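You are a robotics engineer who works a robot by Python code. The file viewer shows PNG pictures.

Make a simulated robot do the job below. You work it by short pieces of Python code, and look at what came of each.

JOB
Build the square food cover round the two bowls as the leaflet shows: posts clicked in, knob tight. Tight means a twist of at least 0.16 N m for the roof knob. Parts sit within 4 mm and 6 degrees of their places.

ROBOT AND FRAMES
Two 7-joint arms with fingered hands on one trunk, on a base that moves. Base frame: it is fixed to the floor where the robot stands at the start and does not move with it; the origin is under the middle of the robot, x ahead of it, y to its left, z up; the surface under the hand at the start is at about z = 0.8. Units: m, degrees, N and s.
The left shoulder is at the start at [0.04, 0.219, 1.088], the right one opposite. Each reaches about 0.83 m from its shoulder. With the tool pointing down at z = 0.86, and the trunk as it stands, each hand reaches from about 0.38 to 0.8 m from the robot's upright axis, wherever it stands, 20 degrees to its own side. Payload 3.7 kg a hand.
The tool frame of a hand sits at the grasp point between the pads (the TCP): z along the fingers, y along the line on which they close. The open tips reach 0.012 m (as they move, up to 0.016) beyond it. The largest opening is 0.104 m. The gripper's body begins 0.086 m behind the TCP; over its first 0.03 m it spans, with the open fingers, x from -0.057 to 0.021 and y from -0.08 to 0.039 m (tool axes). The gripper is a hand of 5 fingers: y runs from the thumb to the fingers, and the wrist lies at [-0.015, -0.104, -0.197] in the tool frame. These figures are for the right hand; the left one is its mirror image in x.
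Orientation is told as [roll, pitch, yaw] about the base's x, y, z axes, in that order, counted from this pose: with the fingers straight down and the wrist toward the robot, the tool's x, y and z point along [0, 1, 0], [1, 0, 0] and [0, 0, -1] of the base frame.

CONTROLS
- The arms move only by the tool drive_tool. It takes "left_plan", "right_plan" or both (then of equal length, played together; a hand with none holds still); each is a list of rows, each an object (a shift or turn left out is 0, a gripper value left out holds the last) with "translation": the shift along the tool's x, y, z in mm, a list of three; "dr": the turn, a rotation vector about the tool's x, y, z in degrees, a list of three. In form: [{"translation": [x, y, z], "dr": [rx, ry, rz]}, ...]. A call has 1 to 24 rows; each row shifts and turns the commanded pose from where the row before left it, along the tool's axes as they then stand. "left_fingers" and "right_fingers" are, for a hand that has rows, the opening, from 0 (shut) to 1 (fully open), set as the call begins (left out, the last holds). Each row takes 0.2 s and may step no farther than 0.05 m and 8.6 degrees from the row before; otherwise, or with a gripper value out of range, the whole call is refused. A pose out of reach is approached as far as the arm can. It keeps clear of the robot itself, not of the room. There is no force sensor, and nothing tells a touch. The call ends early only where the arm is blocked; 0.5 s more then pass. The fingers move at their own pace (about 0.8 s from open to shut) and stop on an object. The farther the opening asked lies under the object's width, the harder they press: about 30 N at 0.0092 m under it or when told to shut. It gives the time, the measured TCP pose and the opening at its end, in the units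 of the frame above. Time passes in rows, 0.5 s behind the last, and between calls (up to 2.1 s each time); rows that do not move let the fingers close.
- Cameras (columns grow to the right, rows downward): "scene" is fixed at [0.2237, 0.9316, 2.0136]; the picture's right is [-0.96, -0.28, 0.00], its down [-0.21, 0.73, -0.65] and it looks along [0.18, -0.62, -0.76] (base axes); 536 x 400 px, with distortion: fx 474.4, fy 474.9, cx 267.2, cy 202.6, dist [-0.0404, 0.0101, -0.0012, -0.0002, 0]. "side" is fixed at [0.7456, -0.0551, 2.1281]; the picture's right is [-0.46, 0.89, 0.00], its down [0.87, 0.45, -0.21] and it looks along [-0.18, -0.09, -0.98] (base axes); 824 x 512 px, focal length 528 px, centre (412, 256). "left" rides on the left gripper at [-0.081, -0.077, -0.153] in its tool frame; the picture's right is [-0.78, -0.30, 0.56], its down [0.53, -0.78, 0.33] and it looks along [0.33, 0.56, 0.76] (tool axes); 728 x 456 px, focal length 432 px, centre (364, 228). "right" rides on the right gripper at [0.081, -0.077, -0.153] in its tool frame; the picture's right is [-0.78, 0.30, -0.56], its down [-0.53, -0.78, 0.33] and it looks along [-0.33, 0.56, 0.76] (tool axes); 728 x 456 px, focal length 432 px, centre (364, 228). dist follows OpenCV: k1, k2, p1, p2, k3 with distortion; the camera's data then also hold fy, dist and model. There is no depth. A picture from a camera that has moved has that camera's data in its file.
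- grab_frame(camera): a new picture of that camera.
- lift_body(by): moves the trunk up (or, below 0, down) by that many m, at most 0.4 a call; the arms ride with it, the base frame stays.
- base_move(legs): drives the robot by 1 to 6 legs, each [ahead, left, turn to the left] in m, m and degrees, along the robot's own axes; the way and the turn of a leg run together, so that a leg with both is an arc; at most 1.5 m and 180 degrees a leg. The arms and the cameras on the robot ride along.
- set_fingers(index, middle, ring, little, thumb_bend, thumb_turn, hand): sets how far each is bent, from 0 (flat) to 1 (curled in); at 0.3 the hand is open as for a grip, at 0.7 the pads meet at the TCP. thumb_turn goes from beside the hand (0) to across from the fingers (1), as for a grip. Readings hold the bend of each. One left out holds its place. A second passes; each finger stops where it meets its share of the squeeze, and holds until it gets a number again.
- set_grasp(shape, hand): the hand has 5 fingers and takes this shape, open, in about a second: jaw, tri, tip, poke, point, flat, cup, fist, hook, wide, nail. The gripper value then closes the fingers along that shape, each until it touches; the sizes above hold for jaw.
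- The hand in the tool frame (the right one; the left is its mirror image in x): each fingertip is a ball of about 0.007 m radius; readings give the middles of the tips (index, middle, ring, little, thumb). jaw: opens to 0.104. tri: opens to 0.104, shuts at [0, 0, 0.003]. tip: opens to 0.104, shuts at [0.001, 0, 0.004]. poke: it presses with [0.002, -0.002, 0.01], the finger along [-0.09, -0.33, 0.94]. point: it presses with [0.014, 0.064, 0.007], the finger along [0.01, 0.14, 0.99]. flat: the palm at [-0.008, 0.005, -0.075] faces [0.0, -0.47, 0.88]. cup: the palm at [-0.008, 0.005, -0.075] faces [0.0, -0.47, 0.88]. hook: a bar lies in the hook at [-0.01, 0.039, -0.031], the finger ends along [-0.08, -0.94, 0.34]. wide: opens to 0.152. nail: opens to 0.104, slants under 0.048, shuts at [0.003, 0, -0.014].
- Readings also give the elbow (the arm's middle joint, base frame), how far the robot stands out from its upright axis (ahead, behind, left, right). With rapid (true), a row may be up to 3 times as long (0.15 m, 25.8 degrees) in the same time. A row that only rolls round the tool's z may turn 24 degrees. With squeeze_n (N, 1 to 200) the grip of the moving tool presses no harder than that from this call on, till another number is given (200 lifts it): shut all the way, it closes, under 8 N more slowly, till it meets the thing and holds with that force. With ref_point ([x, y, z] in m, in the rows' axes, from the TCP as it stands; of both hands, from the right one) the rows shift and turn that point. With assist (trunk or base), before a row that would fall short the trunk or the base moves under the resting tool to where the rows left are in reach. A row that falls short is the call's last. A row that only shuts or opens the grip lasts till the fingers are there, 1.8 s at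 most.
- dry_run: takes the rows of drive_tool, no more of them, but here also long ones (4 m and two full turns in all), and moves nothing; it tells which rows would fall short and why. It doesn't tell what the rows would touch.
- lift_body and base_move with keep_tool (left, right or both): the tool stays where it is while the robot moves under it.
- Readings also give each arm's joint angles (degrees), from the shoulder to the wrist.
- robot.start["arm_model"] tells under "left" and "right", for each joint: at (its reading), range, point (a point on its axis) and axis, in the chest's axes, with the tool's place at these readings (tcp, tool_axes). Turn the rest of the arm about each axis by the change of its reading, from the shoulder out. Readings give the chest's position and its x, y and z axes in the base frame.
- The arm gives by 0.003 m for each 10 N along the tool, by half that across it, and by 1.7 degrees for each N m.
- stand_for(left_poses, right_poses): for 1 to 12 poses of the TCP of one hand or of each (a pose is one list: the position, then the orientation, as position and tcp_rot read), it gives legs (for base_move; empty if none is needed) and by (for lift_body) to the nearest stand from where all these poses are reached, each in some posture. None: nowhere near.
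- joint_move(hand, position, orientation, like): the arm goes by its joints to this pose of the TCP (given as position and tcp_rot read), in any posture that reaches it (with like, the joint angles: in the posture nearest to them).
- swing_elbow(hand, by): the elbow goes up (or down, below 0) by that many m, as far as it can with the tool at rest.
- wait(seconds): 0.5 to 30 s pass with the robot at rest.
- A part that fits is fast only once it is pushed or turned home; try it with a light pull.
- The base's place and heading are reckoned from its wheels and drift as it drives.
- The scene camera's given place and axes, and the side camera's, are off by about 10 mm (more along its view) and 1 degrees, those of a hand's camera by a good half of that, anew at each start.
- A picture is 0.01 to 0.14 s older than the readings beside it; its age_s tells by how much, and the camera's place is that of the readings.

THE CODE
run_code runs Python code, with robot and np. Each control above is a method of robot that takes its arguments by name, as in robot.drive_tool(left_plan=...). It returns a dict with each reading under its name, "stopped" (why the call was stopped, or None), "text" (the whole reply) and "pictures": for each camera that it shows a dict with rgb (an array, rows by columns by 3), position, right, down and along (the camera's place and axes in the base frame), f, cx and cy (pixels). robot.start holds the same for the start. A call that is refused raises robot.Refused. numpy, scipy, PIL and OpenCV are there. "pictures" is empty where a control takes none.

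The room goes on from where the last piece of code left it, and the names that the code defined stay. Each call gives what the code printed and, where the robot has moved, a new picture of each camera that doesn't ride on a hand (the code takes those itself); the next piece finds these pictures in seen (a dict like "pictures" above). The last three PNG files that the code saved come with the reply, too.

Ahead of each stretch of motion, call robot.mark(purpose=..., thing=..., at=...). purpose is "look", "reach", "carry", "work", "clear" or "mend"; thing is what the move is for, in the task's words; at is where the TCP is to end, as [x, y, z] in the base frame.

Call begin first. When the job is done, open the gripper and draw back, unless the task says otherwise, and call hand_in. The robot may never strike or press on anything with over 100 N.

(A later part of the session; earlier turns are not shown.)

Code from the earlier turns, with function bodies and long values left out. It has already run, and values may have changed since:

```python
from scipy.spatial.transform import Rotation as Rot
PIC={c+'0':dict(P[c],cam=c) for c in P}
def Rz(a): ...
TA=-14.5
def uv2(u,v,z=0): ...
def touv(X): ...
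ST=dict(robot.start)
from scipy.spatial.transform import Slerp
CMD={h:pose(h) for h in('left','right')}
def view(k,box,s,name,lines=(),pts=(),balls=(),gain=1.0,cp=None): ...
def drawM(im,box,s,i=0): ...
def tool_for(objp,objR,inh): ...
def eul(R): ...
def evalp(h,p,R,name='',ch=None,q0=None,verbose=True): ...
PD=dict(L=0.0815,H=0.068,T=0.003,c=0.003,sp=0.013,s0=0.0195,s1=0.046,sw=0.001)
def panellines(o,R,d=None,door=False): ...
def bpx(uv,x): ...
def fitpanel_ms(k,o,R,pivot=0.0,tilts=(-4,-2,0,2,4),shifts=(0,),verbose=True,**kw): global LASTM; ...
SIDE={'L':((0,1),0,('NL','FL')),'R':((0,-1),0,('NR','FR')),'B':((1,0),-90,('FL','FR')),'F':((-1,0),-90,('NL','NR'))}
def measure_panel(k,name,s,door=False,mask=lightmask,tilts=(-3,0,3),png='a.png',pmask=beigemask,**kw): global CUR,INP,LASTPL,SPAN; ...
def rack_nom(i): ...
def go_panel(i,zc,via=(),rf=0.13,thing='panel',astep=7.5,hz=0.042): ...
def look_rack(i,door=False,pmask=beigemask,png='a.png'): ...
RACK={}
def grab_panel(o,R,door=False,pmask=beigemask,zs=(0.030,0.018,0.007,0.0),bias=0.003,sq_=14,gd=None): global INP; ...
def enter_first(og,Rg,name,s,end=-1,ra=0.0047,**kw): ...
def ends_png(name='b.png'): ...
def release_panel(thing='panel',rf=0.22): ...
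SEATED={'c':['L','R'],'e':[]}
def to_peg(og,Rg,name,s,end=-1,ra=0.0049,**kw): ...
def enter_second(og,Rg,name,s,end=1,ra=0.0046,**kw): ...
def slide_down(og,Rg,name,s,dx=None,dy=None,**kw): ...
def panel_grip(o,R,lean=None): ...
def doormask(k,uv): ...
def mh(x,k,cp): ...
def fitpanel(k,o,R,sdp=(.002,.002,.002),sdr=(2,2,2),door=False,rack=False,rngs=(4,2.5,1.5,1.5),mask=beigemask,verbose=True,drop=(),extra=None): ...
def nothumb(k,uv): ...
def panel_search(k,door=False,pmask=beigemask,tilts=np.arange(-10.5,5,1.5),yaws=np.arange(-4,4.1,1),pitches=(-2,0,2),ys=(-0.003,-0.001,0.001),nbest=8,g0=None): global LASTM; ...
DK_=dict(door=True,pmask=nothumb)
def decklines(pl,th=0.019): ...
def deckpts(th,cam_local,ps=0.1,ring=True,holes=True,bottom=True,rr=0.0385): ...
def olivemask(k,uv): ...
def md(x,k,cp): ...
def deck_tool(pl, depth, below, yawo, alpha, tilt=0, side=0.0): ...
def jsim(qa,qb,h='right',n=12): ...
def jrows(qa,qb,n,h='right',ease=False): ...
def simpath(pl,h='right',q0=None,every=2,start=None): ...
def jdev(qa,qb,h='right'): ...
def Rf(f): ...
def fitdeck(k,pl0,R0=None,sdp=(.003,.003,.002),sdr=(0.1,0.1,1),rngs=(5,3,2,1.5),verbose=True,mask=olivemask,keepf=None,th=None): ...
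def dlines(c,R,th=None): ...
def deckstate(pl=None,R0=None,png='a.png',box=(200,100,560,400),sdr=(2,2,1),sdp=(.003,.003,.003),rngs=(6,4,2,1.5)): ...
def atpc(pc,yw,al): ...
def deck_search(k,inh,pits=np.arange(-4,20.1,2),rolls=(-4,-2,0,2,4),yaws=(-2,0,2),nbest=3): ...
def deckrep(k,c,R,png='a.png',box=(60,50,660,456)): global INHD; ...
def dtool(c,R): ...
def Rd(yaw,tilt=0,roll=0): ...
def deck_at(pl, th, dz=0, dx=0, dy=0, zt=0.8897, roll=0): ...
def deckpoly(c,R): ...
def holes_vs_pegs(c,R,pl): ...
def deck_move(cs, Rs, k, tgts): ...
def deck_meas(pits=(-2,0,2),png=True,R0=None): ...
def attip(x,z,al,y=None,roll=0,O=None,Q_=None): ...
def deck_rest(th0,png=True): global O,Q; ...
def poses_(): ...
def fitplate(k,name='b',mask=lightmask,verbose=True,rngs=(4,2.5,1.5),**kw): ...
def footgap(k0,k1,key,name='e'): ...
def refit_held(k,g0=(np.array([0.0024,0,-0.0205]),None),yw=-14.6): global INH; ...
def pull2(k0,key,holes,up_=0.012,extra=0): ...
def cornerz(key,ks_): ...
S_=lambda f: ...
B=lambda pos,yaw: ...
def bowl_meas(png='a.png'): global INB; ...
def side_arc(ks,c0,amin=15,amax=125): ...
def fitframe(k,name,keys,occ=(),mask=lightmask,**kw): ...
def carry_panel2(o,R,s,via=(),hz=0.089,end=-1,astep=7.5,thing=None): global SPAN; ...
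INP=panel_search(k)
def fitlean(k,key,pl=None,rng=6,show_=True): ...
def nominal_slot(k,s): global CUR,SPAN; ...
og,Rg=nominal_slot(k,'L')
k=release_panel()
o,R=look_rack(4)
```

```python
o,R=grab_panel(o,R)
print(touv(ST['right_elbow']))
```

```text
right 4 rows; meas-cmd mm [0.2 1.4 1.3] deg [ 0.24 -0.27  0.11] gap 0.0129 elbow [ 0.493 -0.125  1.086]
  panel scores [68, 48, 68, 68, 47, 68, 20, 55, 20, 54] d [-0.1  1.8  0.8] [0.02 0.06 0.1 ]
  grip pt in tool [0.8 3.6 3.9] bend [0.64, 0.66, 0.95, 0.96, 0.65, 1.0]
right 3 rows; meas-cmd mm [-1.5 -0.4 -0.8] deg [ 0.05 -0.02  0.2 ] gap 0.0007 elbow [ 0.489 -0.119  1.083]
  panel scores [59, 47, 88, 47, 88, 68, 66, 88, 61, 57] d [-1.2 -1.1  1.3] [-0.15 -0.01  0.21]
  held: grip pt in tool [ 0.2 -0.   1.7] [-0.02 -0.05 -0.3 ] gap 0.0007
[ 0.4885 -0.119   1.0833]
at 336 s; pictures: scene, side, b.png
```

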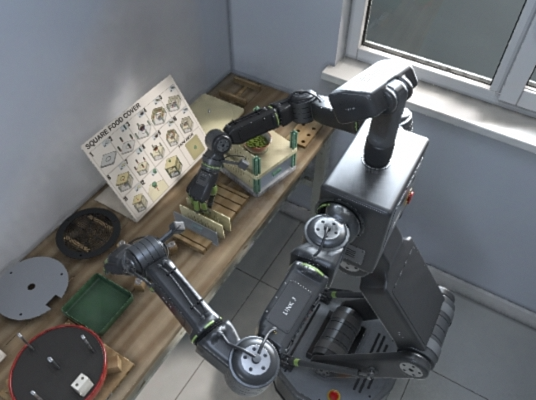

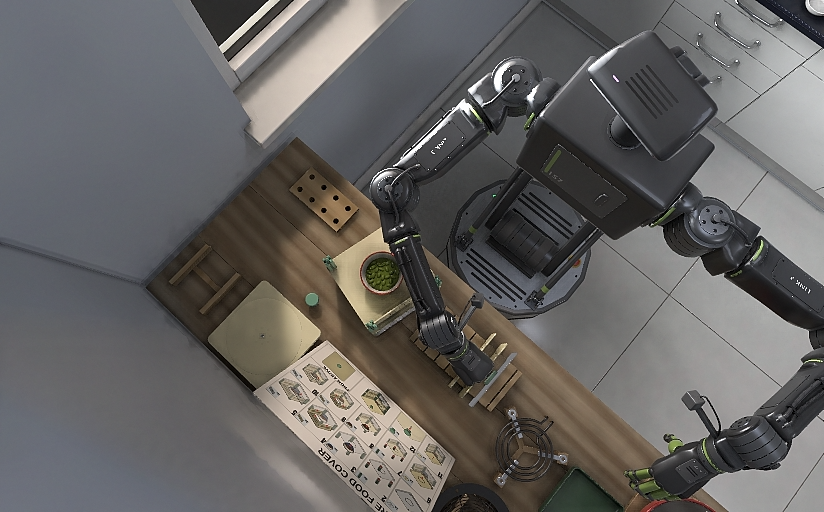

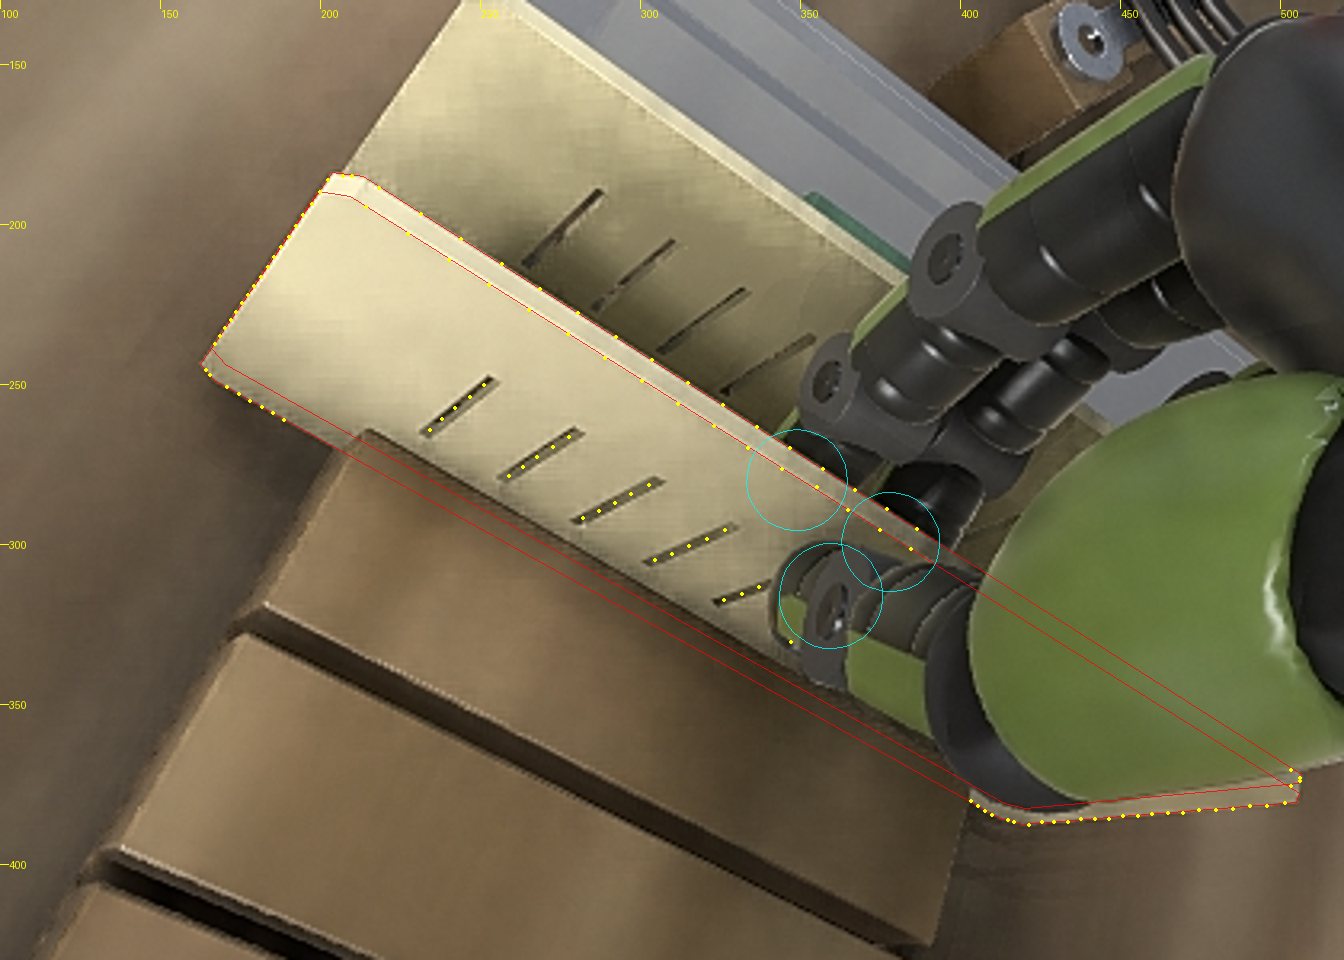

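```python
print(SIDE)
k=carry_panel2(o,R,'R',via=[(uv2(0.625,0.05,1.008),-22),(uv2(0.606,-0.09,1.006),-27.5)])
INP=panel_search(k)
og,Rg=measure_panel(k,'e','R',tilts=(0,))
```

```text
{'L': ((0, 1), 0, ('NL', 'FL')), 'R': ((0, -1), 0, ('NR', 'FR')), 'B': ((1, 0), -90, ('FL', 'FR')), 'F': ((-1, 0), -90, ('NL', 'NR'))}
16 rows
bottom z [0.82  0.846 0.867 0.902 0.932 0.961 0.984 0.996 1.005 1.008 1.008 1.007 1.007 1.005 0.998 0.995] v [np.float64(0.24), np.float64(0.24), np.float64(0.23), np.float64(0.22), np.float64(0.21), np.float64(0.18), np.float64(0.15), np.float64(0.12), np.float64(0.09), np.float64(0.05), np.float64(0.01), np.float64(-0.02), np.float64(-0.06), np.float64(-0.09), np.float64(-0.12), np.float64(-0.13)]
right 16 rows; meas-cmd mm [0.9 2.  1. ] deg [-0.1   0.15 -0.21] gap 0.0002 elbow [ 0.321 -0.355  1.171]
  search scores [100, 89, 89, 100, 88, 87, 100, 89] in-hand rot [-3.1  -0.17  1.16] grip pt [-0.4 -0.6  1.6]
  panel scores [100] d [ 0.  0. -0.] [0.   0.02 0.01]
  frame d [ 1.4  0.1 -0.1] -0.18 tilt [-0.14 -0.22] posts [-0.3  0.2  0.2  0.1  0.3  0. ] scores [235, 178, 157, 159]
  corners (radial,lateral,z): neg [ 5.2 -4.4 89.9] pos [ 4.3 -1.4 98.9] rot [-3.13 -3.13  1.06] span 173.8
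at 340 s; pictures: scene, side, a.png
```

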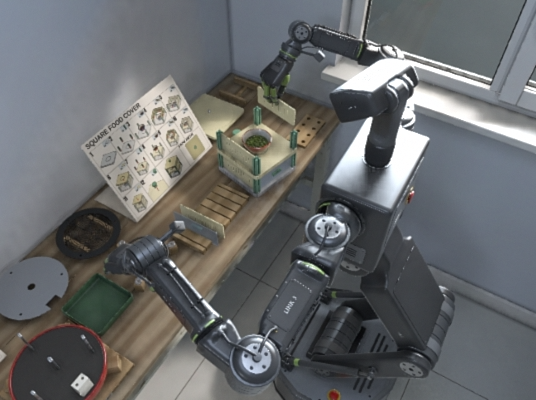

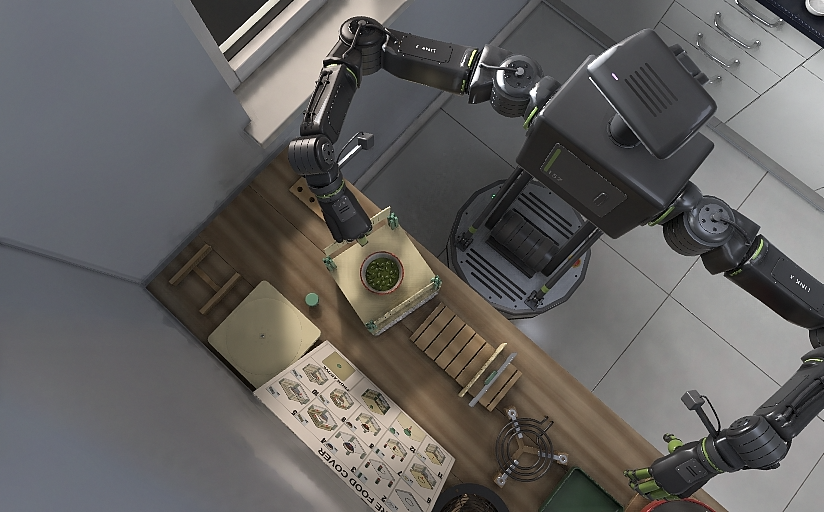

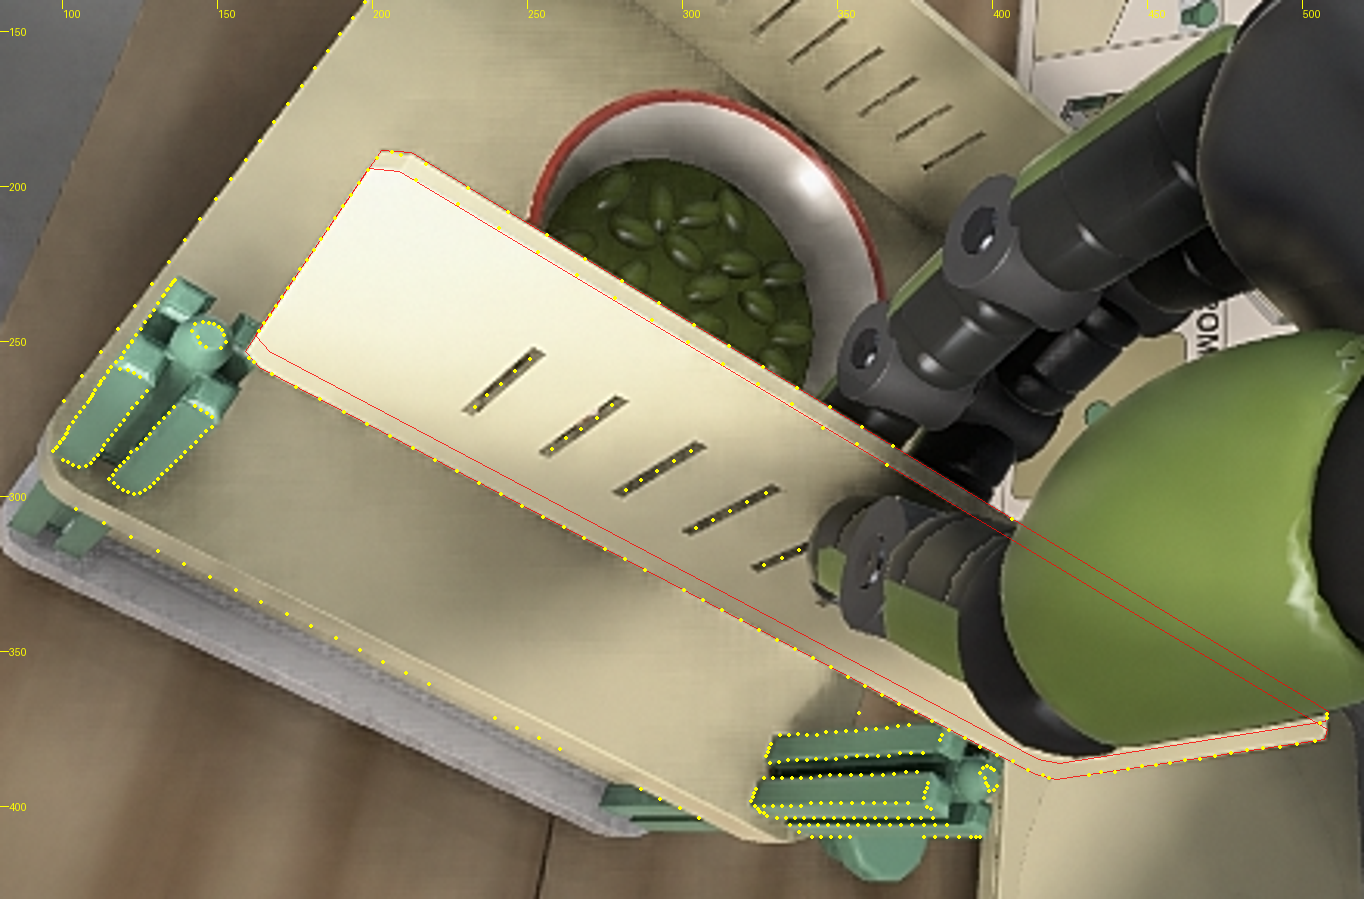

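```python
og,Rg=to_peg(og,Rg,'e','R',tilts=(0,))
ends_png()
```

```text
right 4 rows; meas-cmd mm [ 0.3 -1.  -0.2] deg [-0.11  0.32  0.18] gap 0.0002 elbow [ 0.311 -0.361  1.164]
  lag [ 1.5  1.3 -0.2]
  panel scores [101] d [ 0.  -0.1 -0. ] [-0.1  -0.02 -0.  ]
  frame d [1.8 1.7 0.2] -0.05 tilt [-0.12 -0.12] posts [-0.3  0.3  0.3 -0.1  0.6 -0. ] scores [236, 173, 125, 98]
  corners (radial,lateral,z): neg [ 5.2 -0.5 72.8] pos [ 4.6 -0.3 81. ] rot [-0.29 -2.87  0.07] span 174.1
at 341 s; pictures: scene, side, a.png, b.png
```

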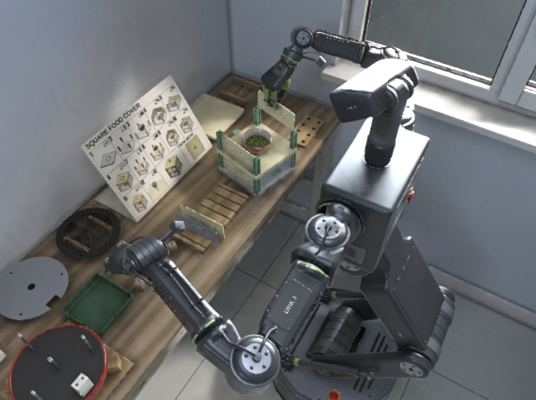

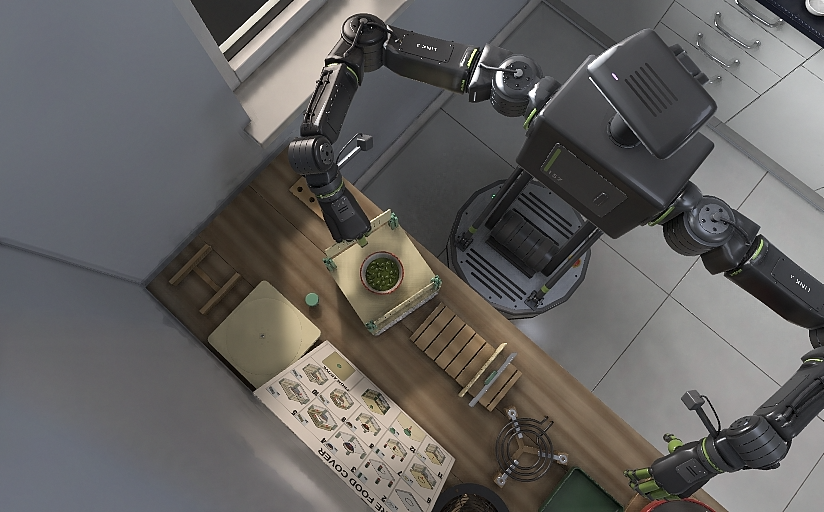

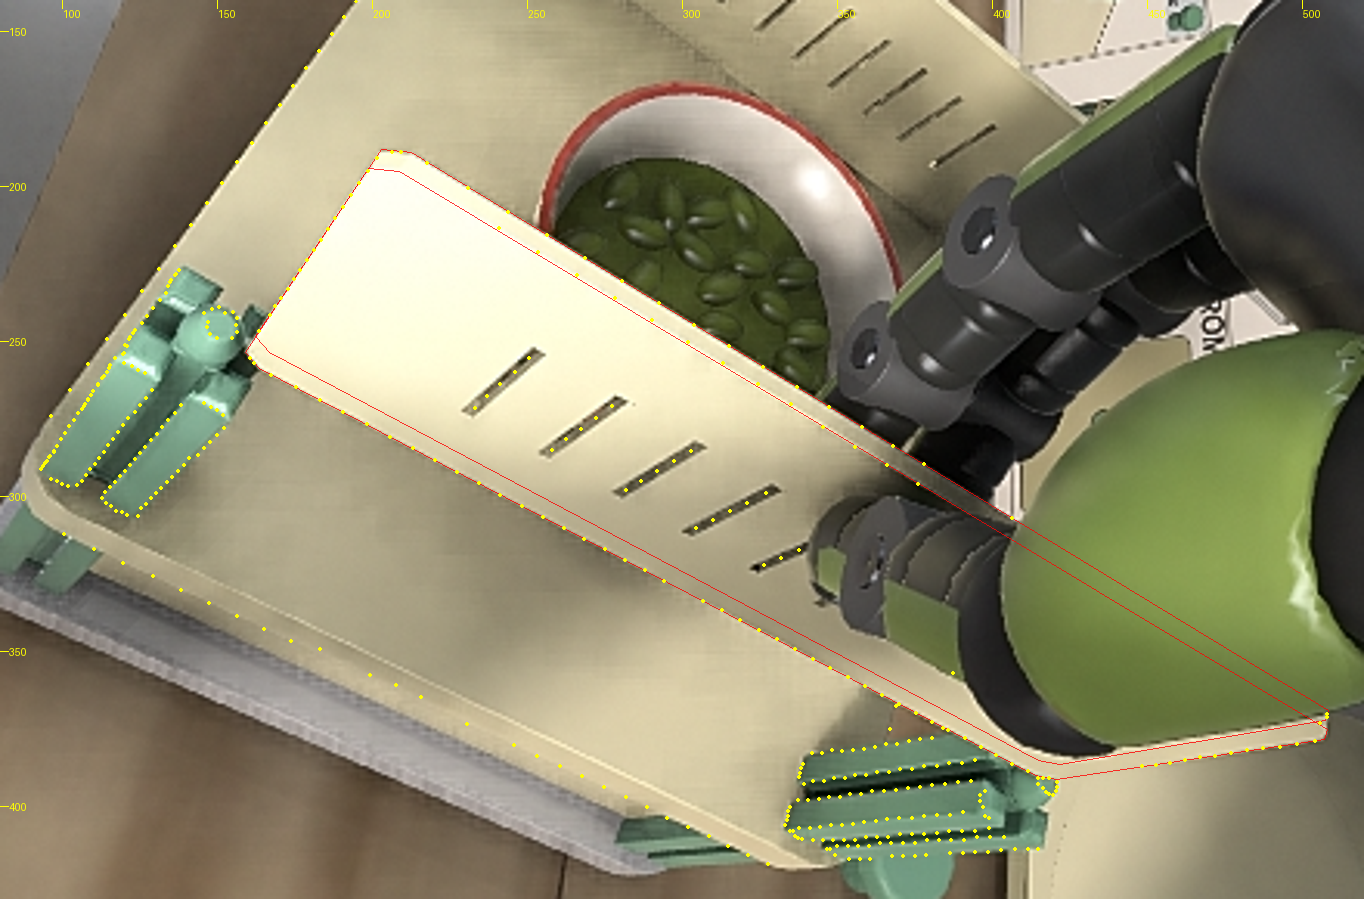

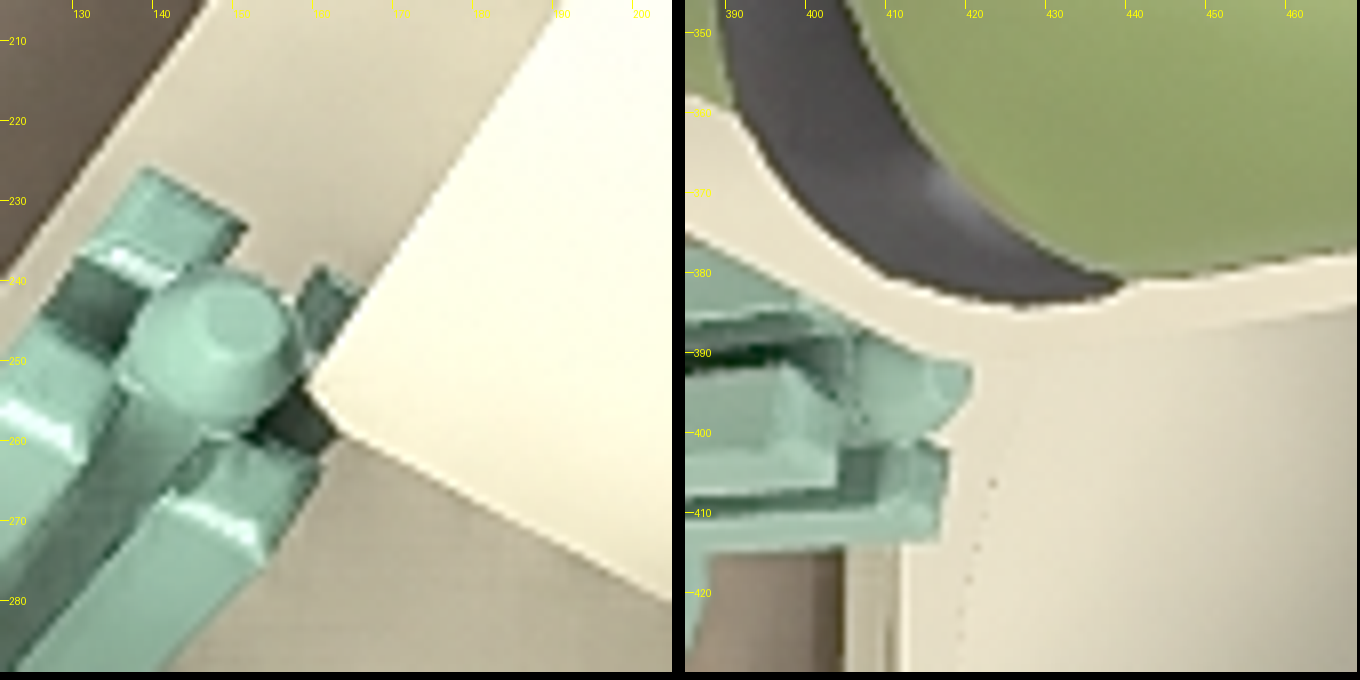

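```python
og,Rg=enter_first(og,Rg,'e','R',ra=0.005,tilts=(0,))
ends_png()
```

```text
right 4 rows; meas-cmd mm [-1.9  0.1  0.1] deg [-0.01 -0.11  0.07] gap 0.0002 elbow [ 0.307 -0.363  1.159]
  lag [-2.8 -0.4  0.1]
  panel scores [100] d [ 0. -0. -0.] [-0.01  0.01  0.09]
  frame d [-1.   0.3 -0.4] 0.01 tilt [-0.16 -0.11] posts [-0.4 -0.2  0.5 -0.1  0.7  0.2] scores [231, 154, 122, 125]
  corners (radial,lateral,z): neg [ 5.  -0.3 64.1] pos [ 5.6  0.3 73.2] rot [-0.01 -3.17  0.2 ] span 174.9
at 342 s; pictures: scene, side, a.png, b.png
```

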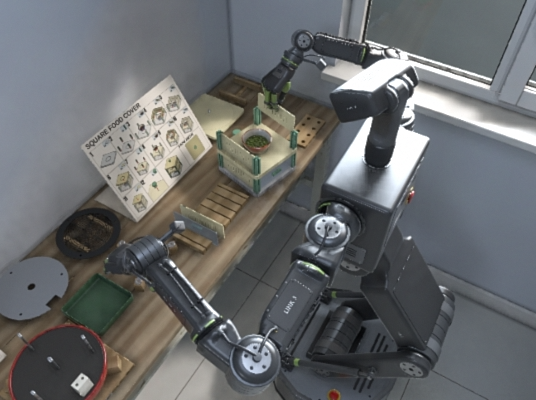

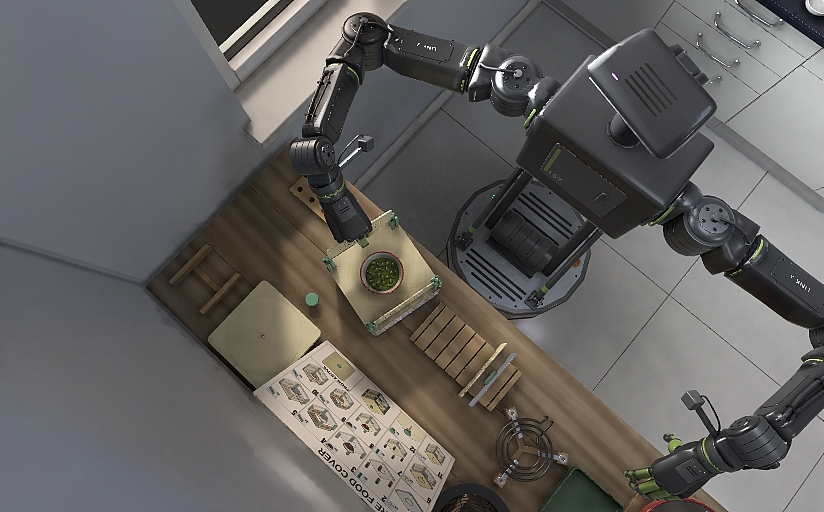

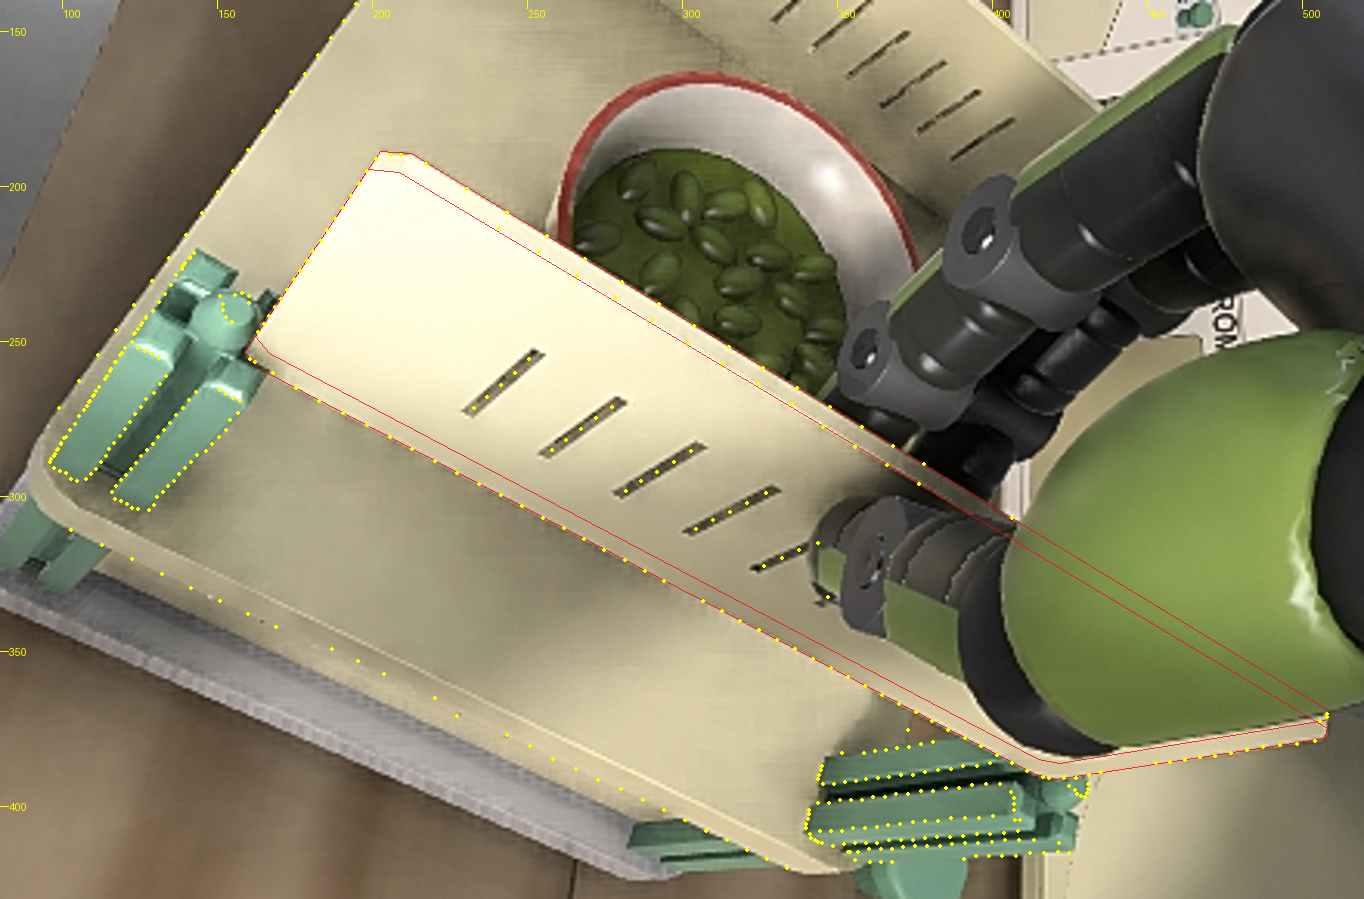

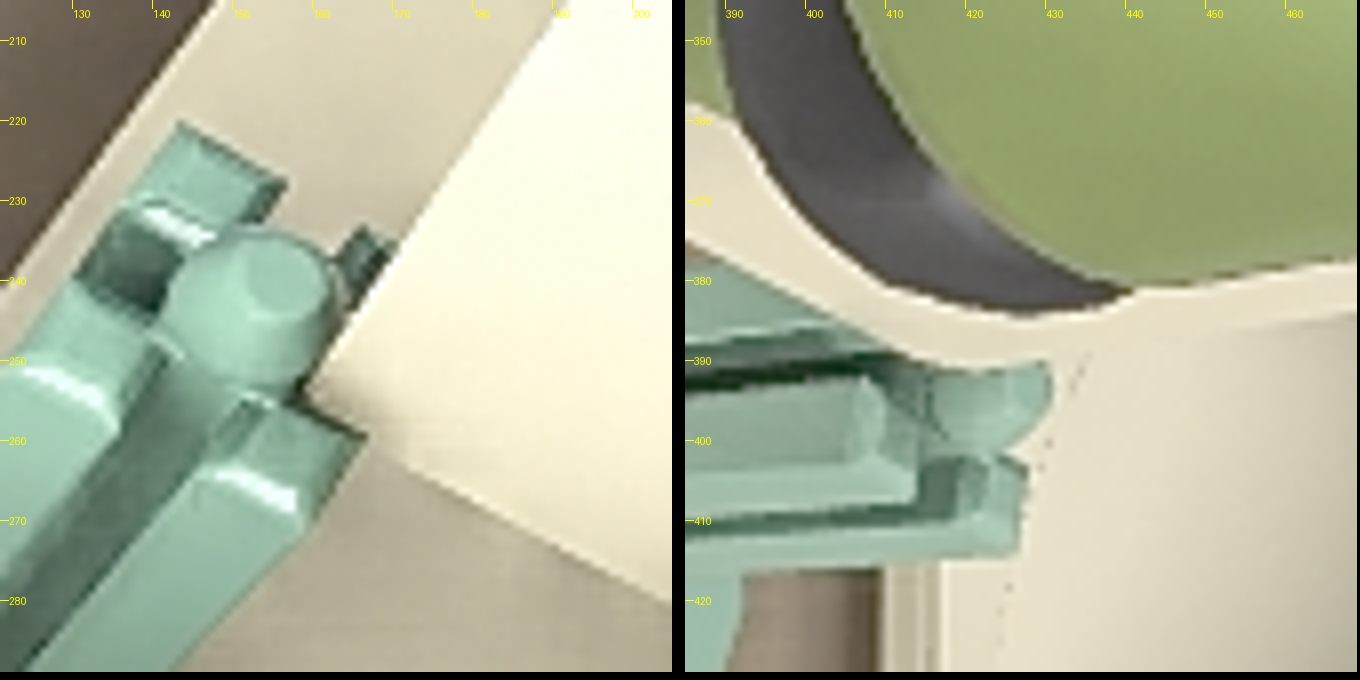

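```python
og,Rg=enter_second(og,Rg,'e','R',ra=0.0052,tilts=(0,))
ends_png()
```

```text
right 3 rows; meas-cmd mm [-0.2 -1.2 -0.1] deg [ 0.07 -0.07  0.02] gap 0.0002 elbow [ 0.314 -0.362  1.157]
  lag [ 0.1 -0.2 -0.5]
  panel scores [89] d [ 0.1  0.1 -0.3] [-0.02 -0.06 -0.01]
  frame d [-0.   0.1 -0. ] 0.06 tilt [-0.03  0.1 ] posts [-0.4 -0.5 -1.6 -0.1  0.1 -0.3] scores [222, 154, 118, 129]
  corners (radial,lateral,z): neg [ 4.3 -0.1 57.7] pos [ 5.5 -0.1 58.1] rot [ 0.   -0.12  0.01] span 174.4
at 343 s; pictures: scene, side, a.png, b.png
```

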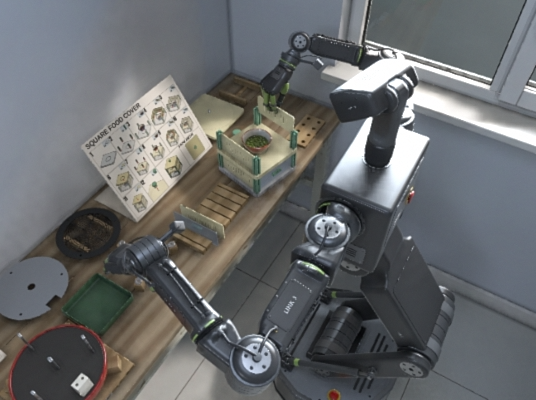

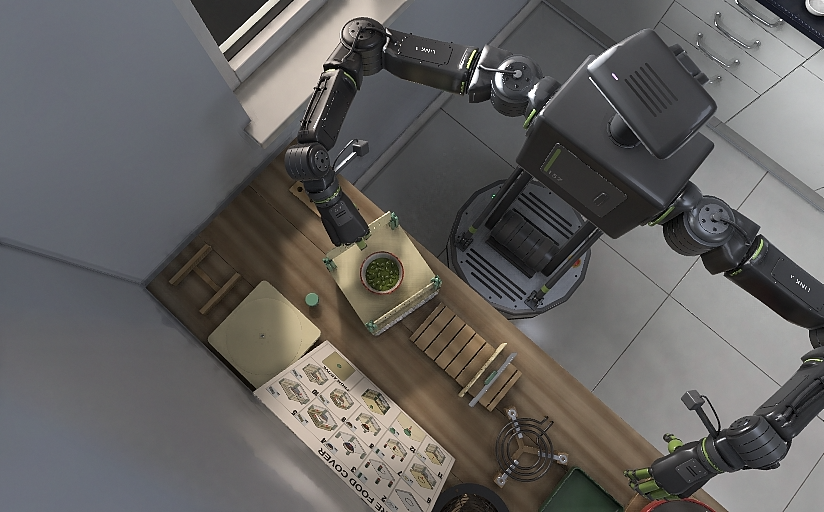

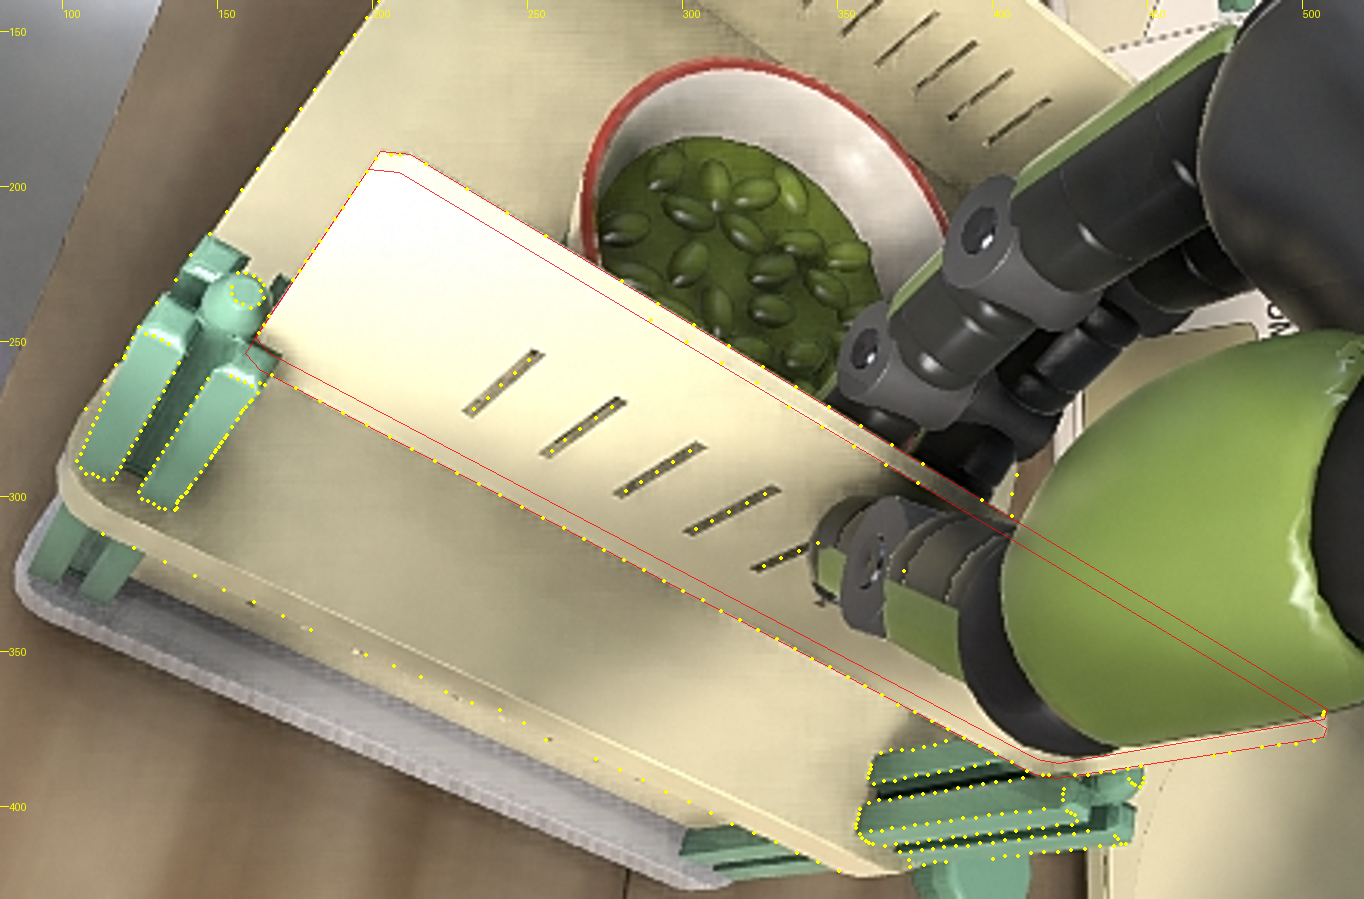

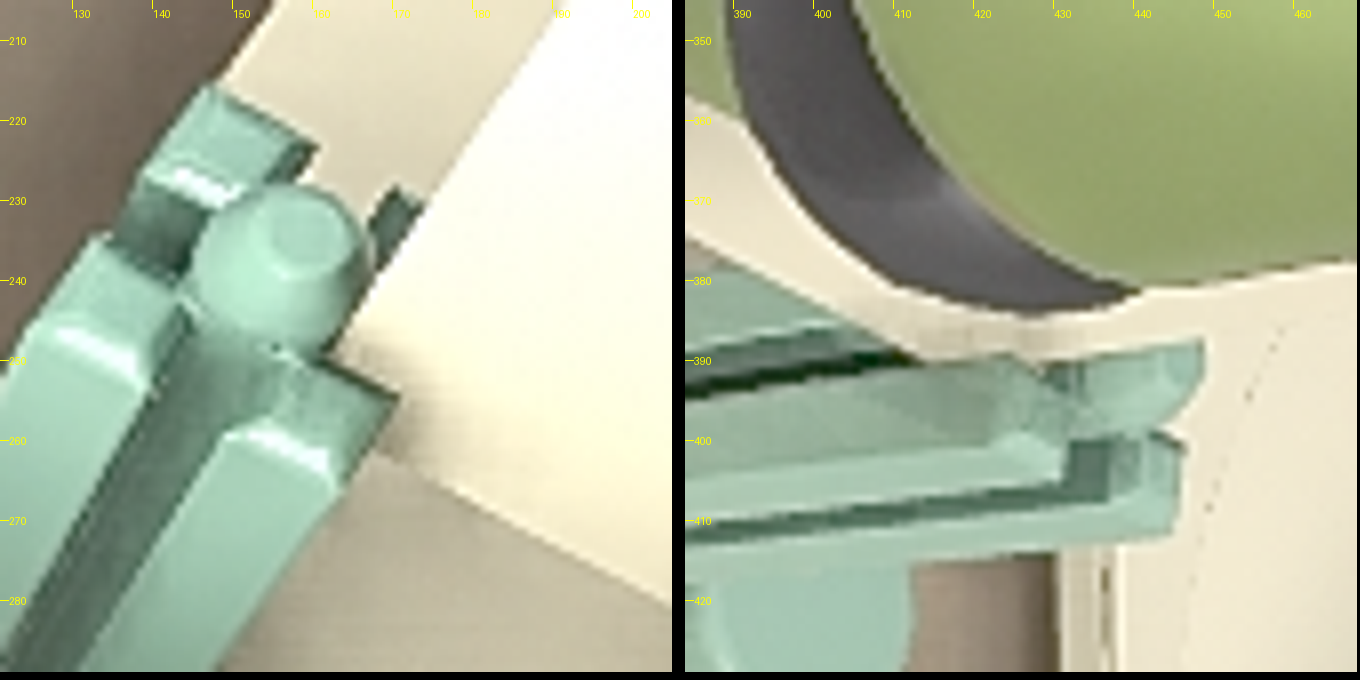

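```python
k=list(PIC)[-1]
try: print(fitlean(k,'NR'))
except Exception as e: print('fitlean',e)
k=slide_down(og,Rg,'e','R')
```

```text
right241 NR score 2414 foot [ 0.1  0.8 -2.3] top [-0.5  1.7 -2.3] lean [-0.67 -0.45 -2.28]
(array([ 0.471 , -0.236 ,  0.9799]), array([[ 0.856 ,  0.517 , -0.0007],
       [-0.5169,  0.8559,  0.0141],
       [ 0.0079, -0.0117,  0.9999]]))
right 6 rows; meas-cmd mm [ 0.2 -0.6  0.4] deg [ 0.05 -0.25 -0.04] gap 0.0003 elbow [ 0.308 -0.362  1.141]
  lag [ 0.9 -0.5 -1.2] panel bottom by hand pose -1.7
at 345 s; pictures: scene, side, a.png
```

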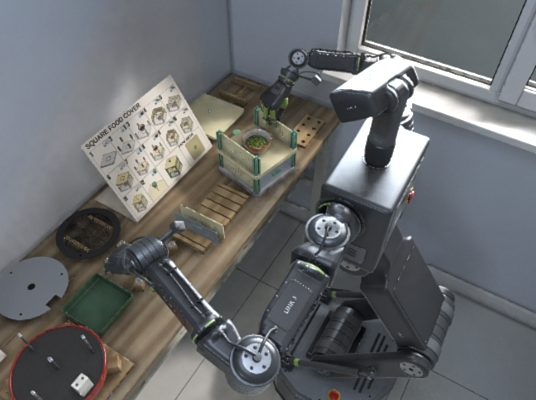

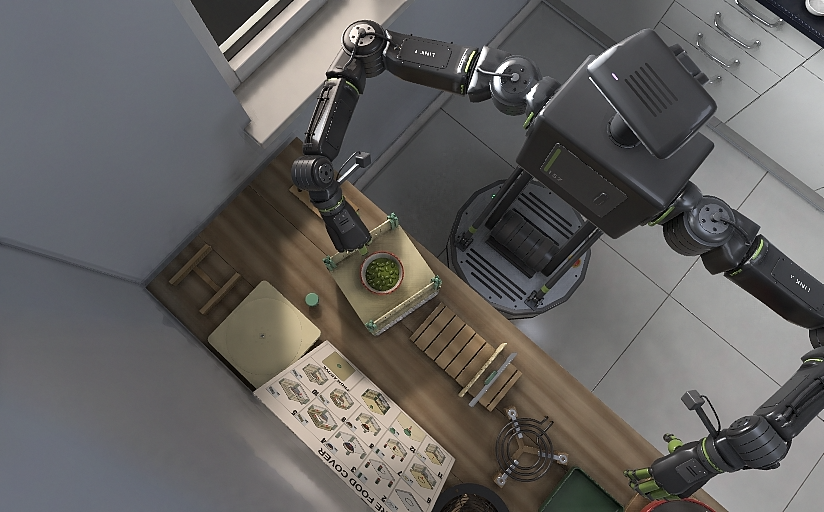

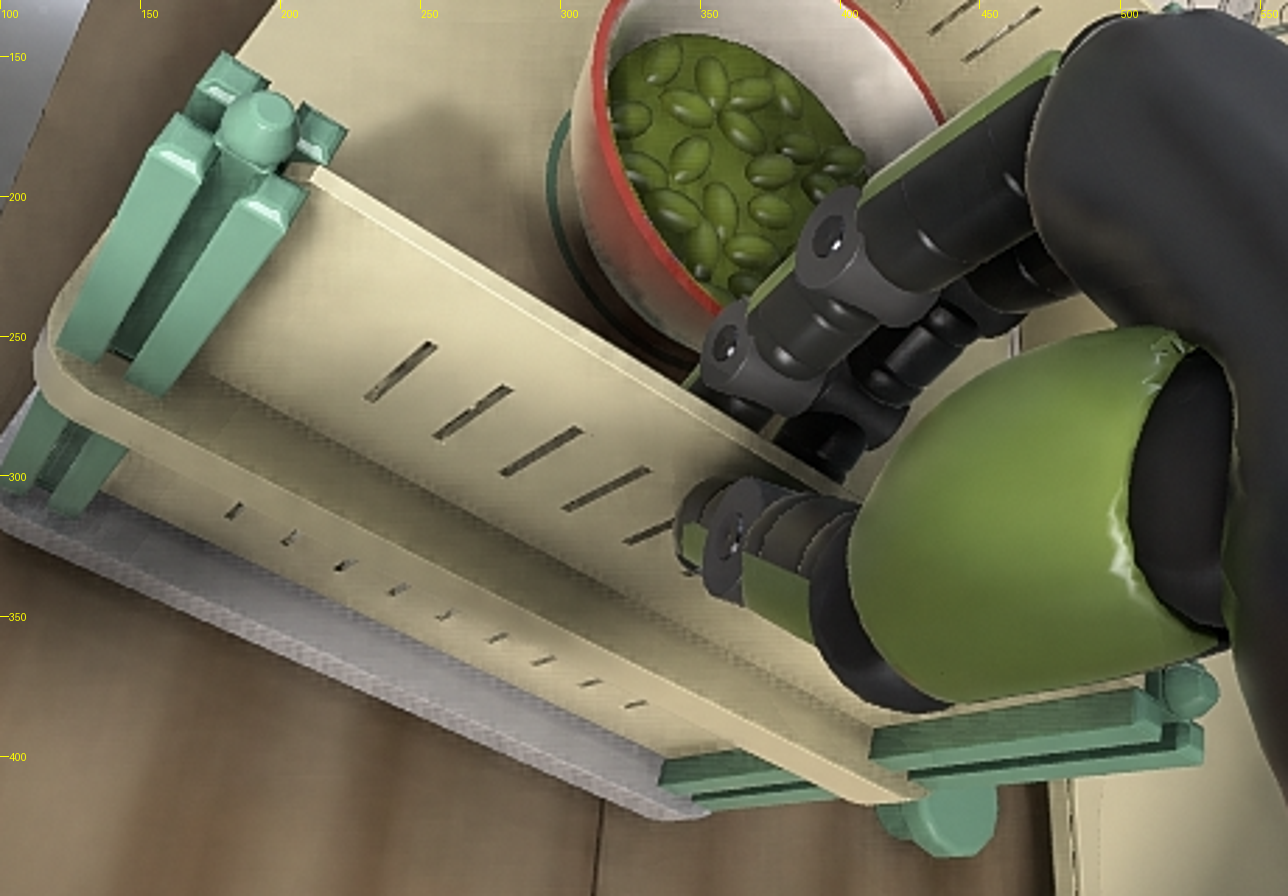

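```python
k=release_panel(); SEATED['e'].append('R')
RACK[5]=(rack_nom(5)[0]+Rz(TA)@[0.0013,0.0003,0],rack_nom(5)[1])
Rv=panel_grip(*RACK[5])[1]
Rm=Slerp([0,1],Rot.from_matrix([CMD['right'][1],Rv]))(0.6).as_matrix()
go_panel(5,1.012,via=[(uv2(0.622,0.085,1.012),Rm),(uv2(0.628,0.215,0.965),Rv)])
o,R=look_rack(5); print(touv(ST['right_elbow']))
```

```text
right 2 rows; meas-cmd mm [ 1.2  0.9 -0.5] deg [-0.12 -0.15  0.06] gap 0.0247 elbow [ 0.31  -0.356  1.138]
right 16 rows; meas-cmd mm [2.4 0.5 1.7] deg [ 0.14 -0.25 -0.25] gap 0.0144 elbow [ 0.499 -0.094  1.108]
  panel scores [82, 58, 82, 82, 82, 58, 33, 82, 82] d [-0.7  0.1 -1.2] [ 0.15 -0.04 -0.17]
  panel [0.6293 0.2694 0.8068] [ 0.15 -0.04 -0.72] grip pt in tool [ 3.8  0.7 47.2]
[ 0.4986 -0.094   1.1082]
at 350 s; pictures: scene, side, a.png
```

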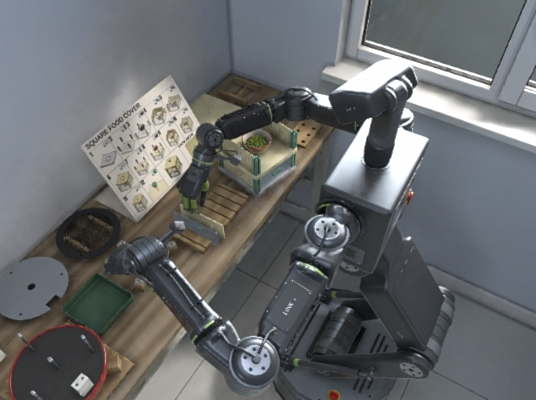

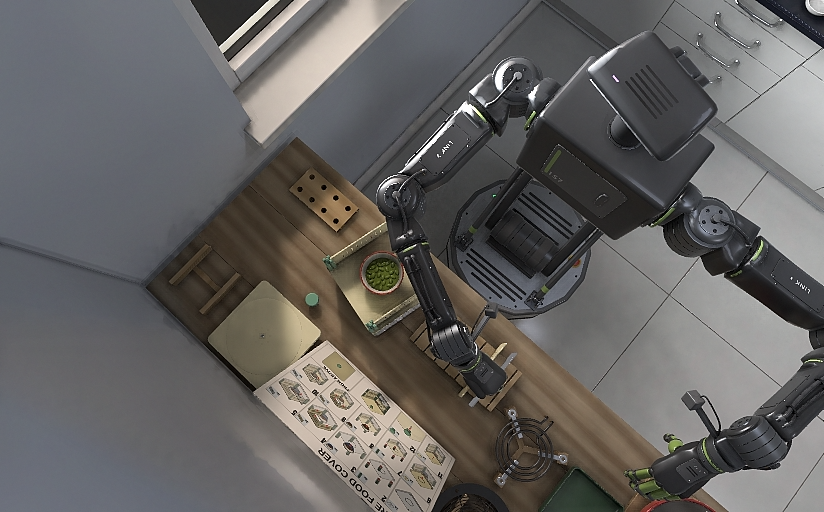

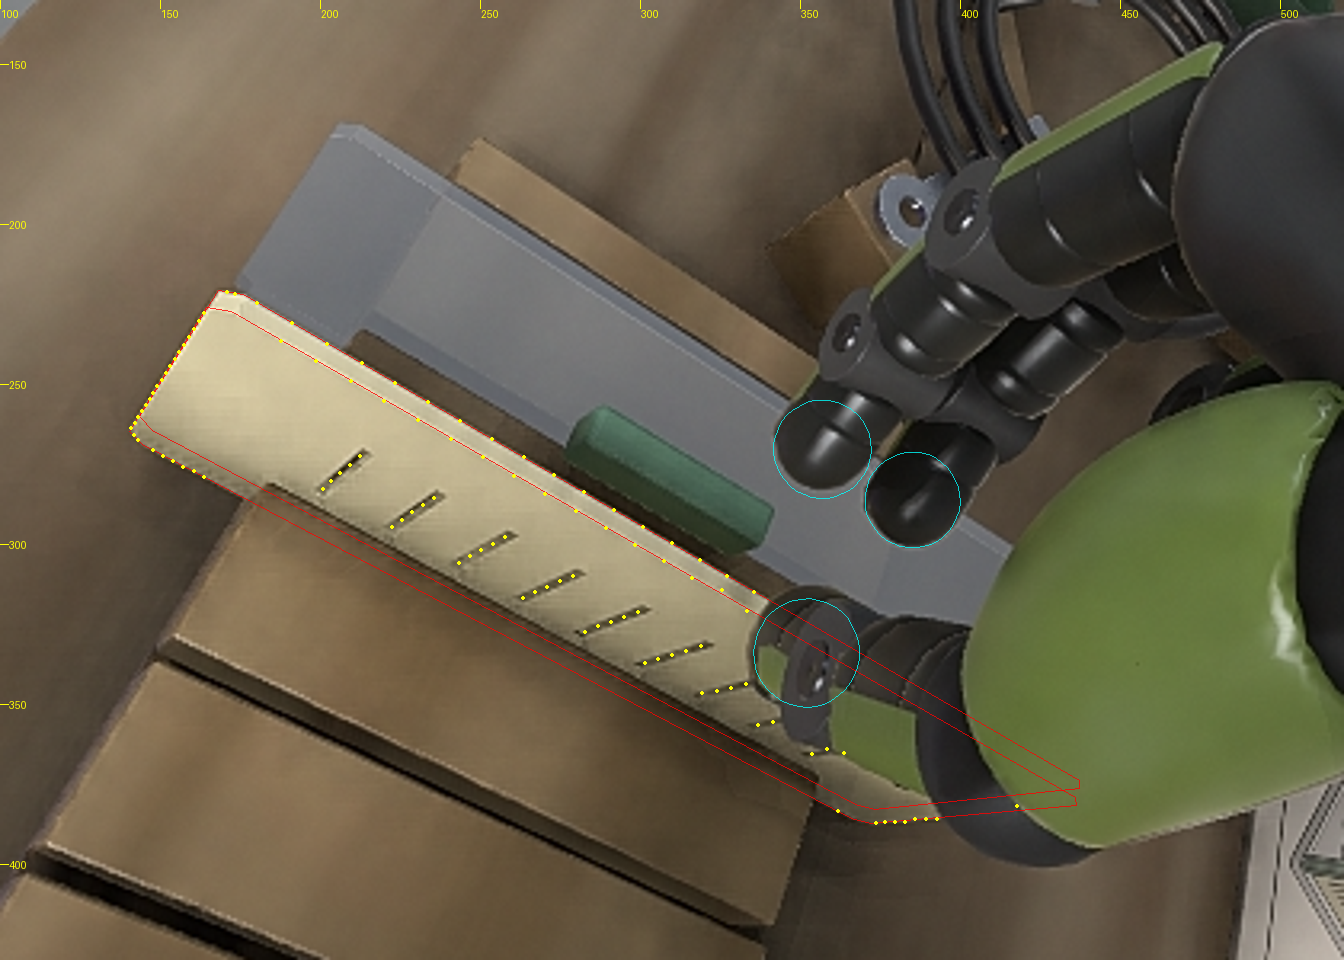

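```python
print(PD); print(DK_)
k=list(PIC)[-1]
od,Rd=rack_nom(6); od=od+Rz(TA)@[0.0008,0.0004,-0.001]
od,Rd=fitpanel_ms(k,od,Rd,tilts=(-2,0,2),shifts=(-0.002,0,0.002),sdp=(.003,.002,.0008),sdr=(1.5,.3,1),rack=True,rngs=(4,2.5,1.5,1.5),door=True,mask=doormask)
print(touv(od),eul(Rz(-TA)@Rd))
box=(100,130,520,430); im=view(k,box,3.2,None,lines=panellines(od,Rd)[:2]); drawM(im,box,3.2).save('a.png')
```

```text
{'L': 0.08229539999999999, 'H': 0.06915239999999999, 'T': 0.003, 'c': 0.0029318999999999994, 'sp': 0.012991349999999999, 's0': 0.021231, 's1': 0.048527999999999995, 'sw': 0.001, 'so': 0.0001}
{'door': True, 'pmask': <function nothumb at 0x7f0a5d70b9c0>}
  panel scores [27, 27, 17, 27, 27, 14, 17, 28, 27] d [-0.3  0.5 -0.1] [ 0.43 -0.02 -0.14]
[0.6295 0.3028 0.8069] [ 0.43 -0.02 -0.69]
at 350 s; pictures: a.png
```

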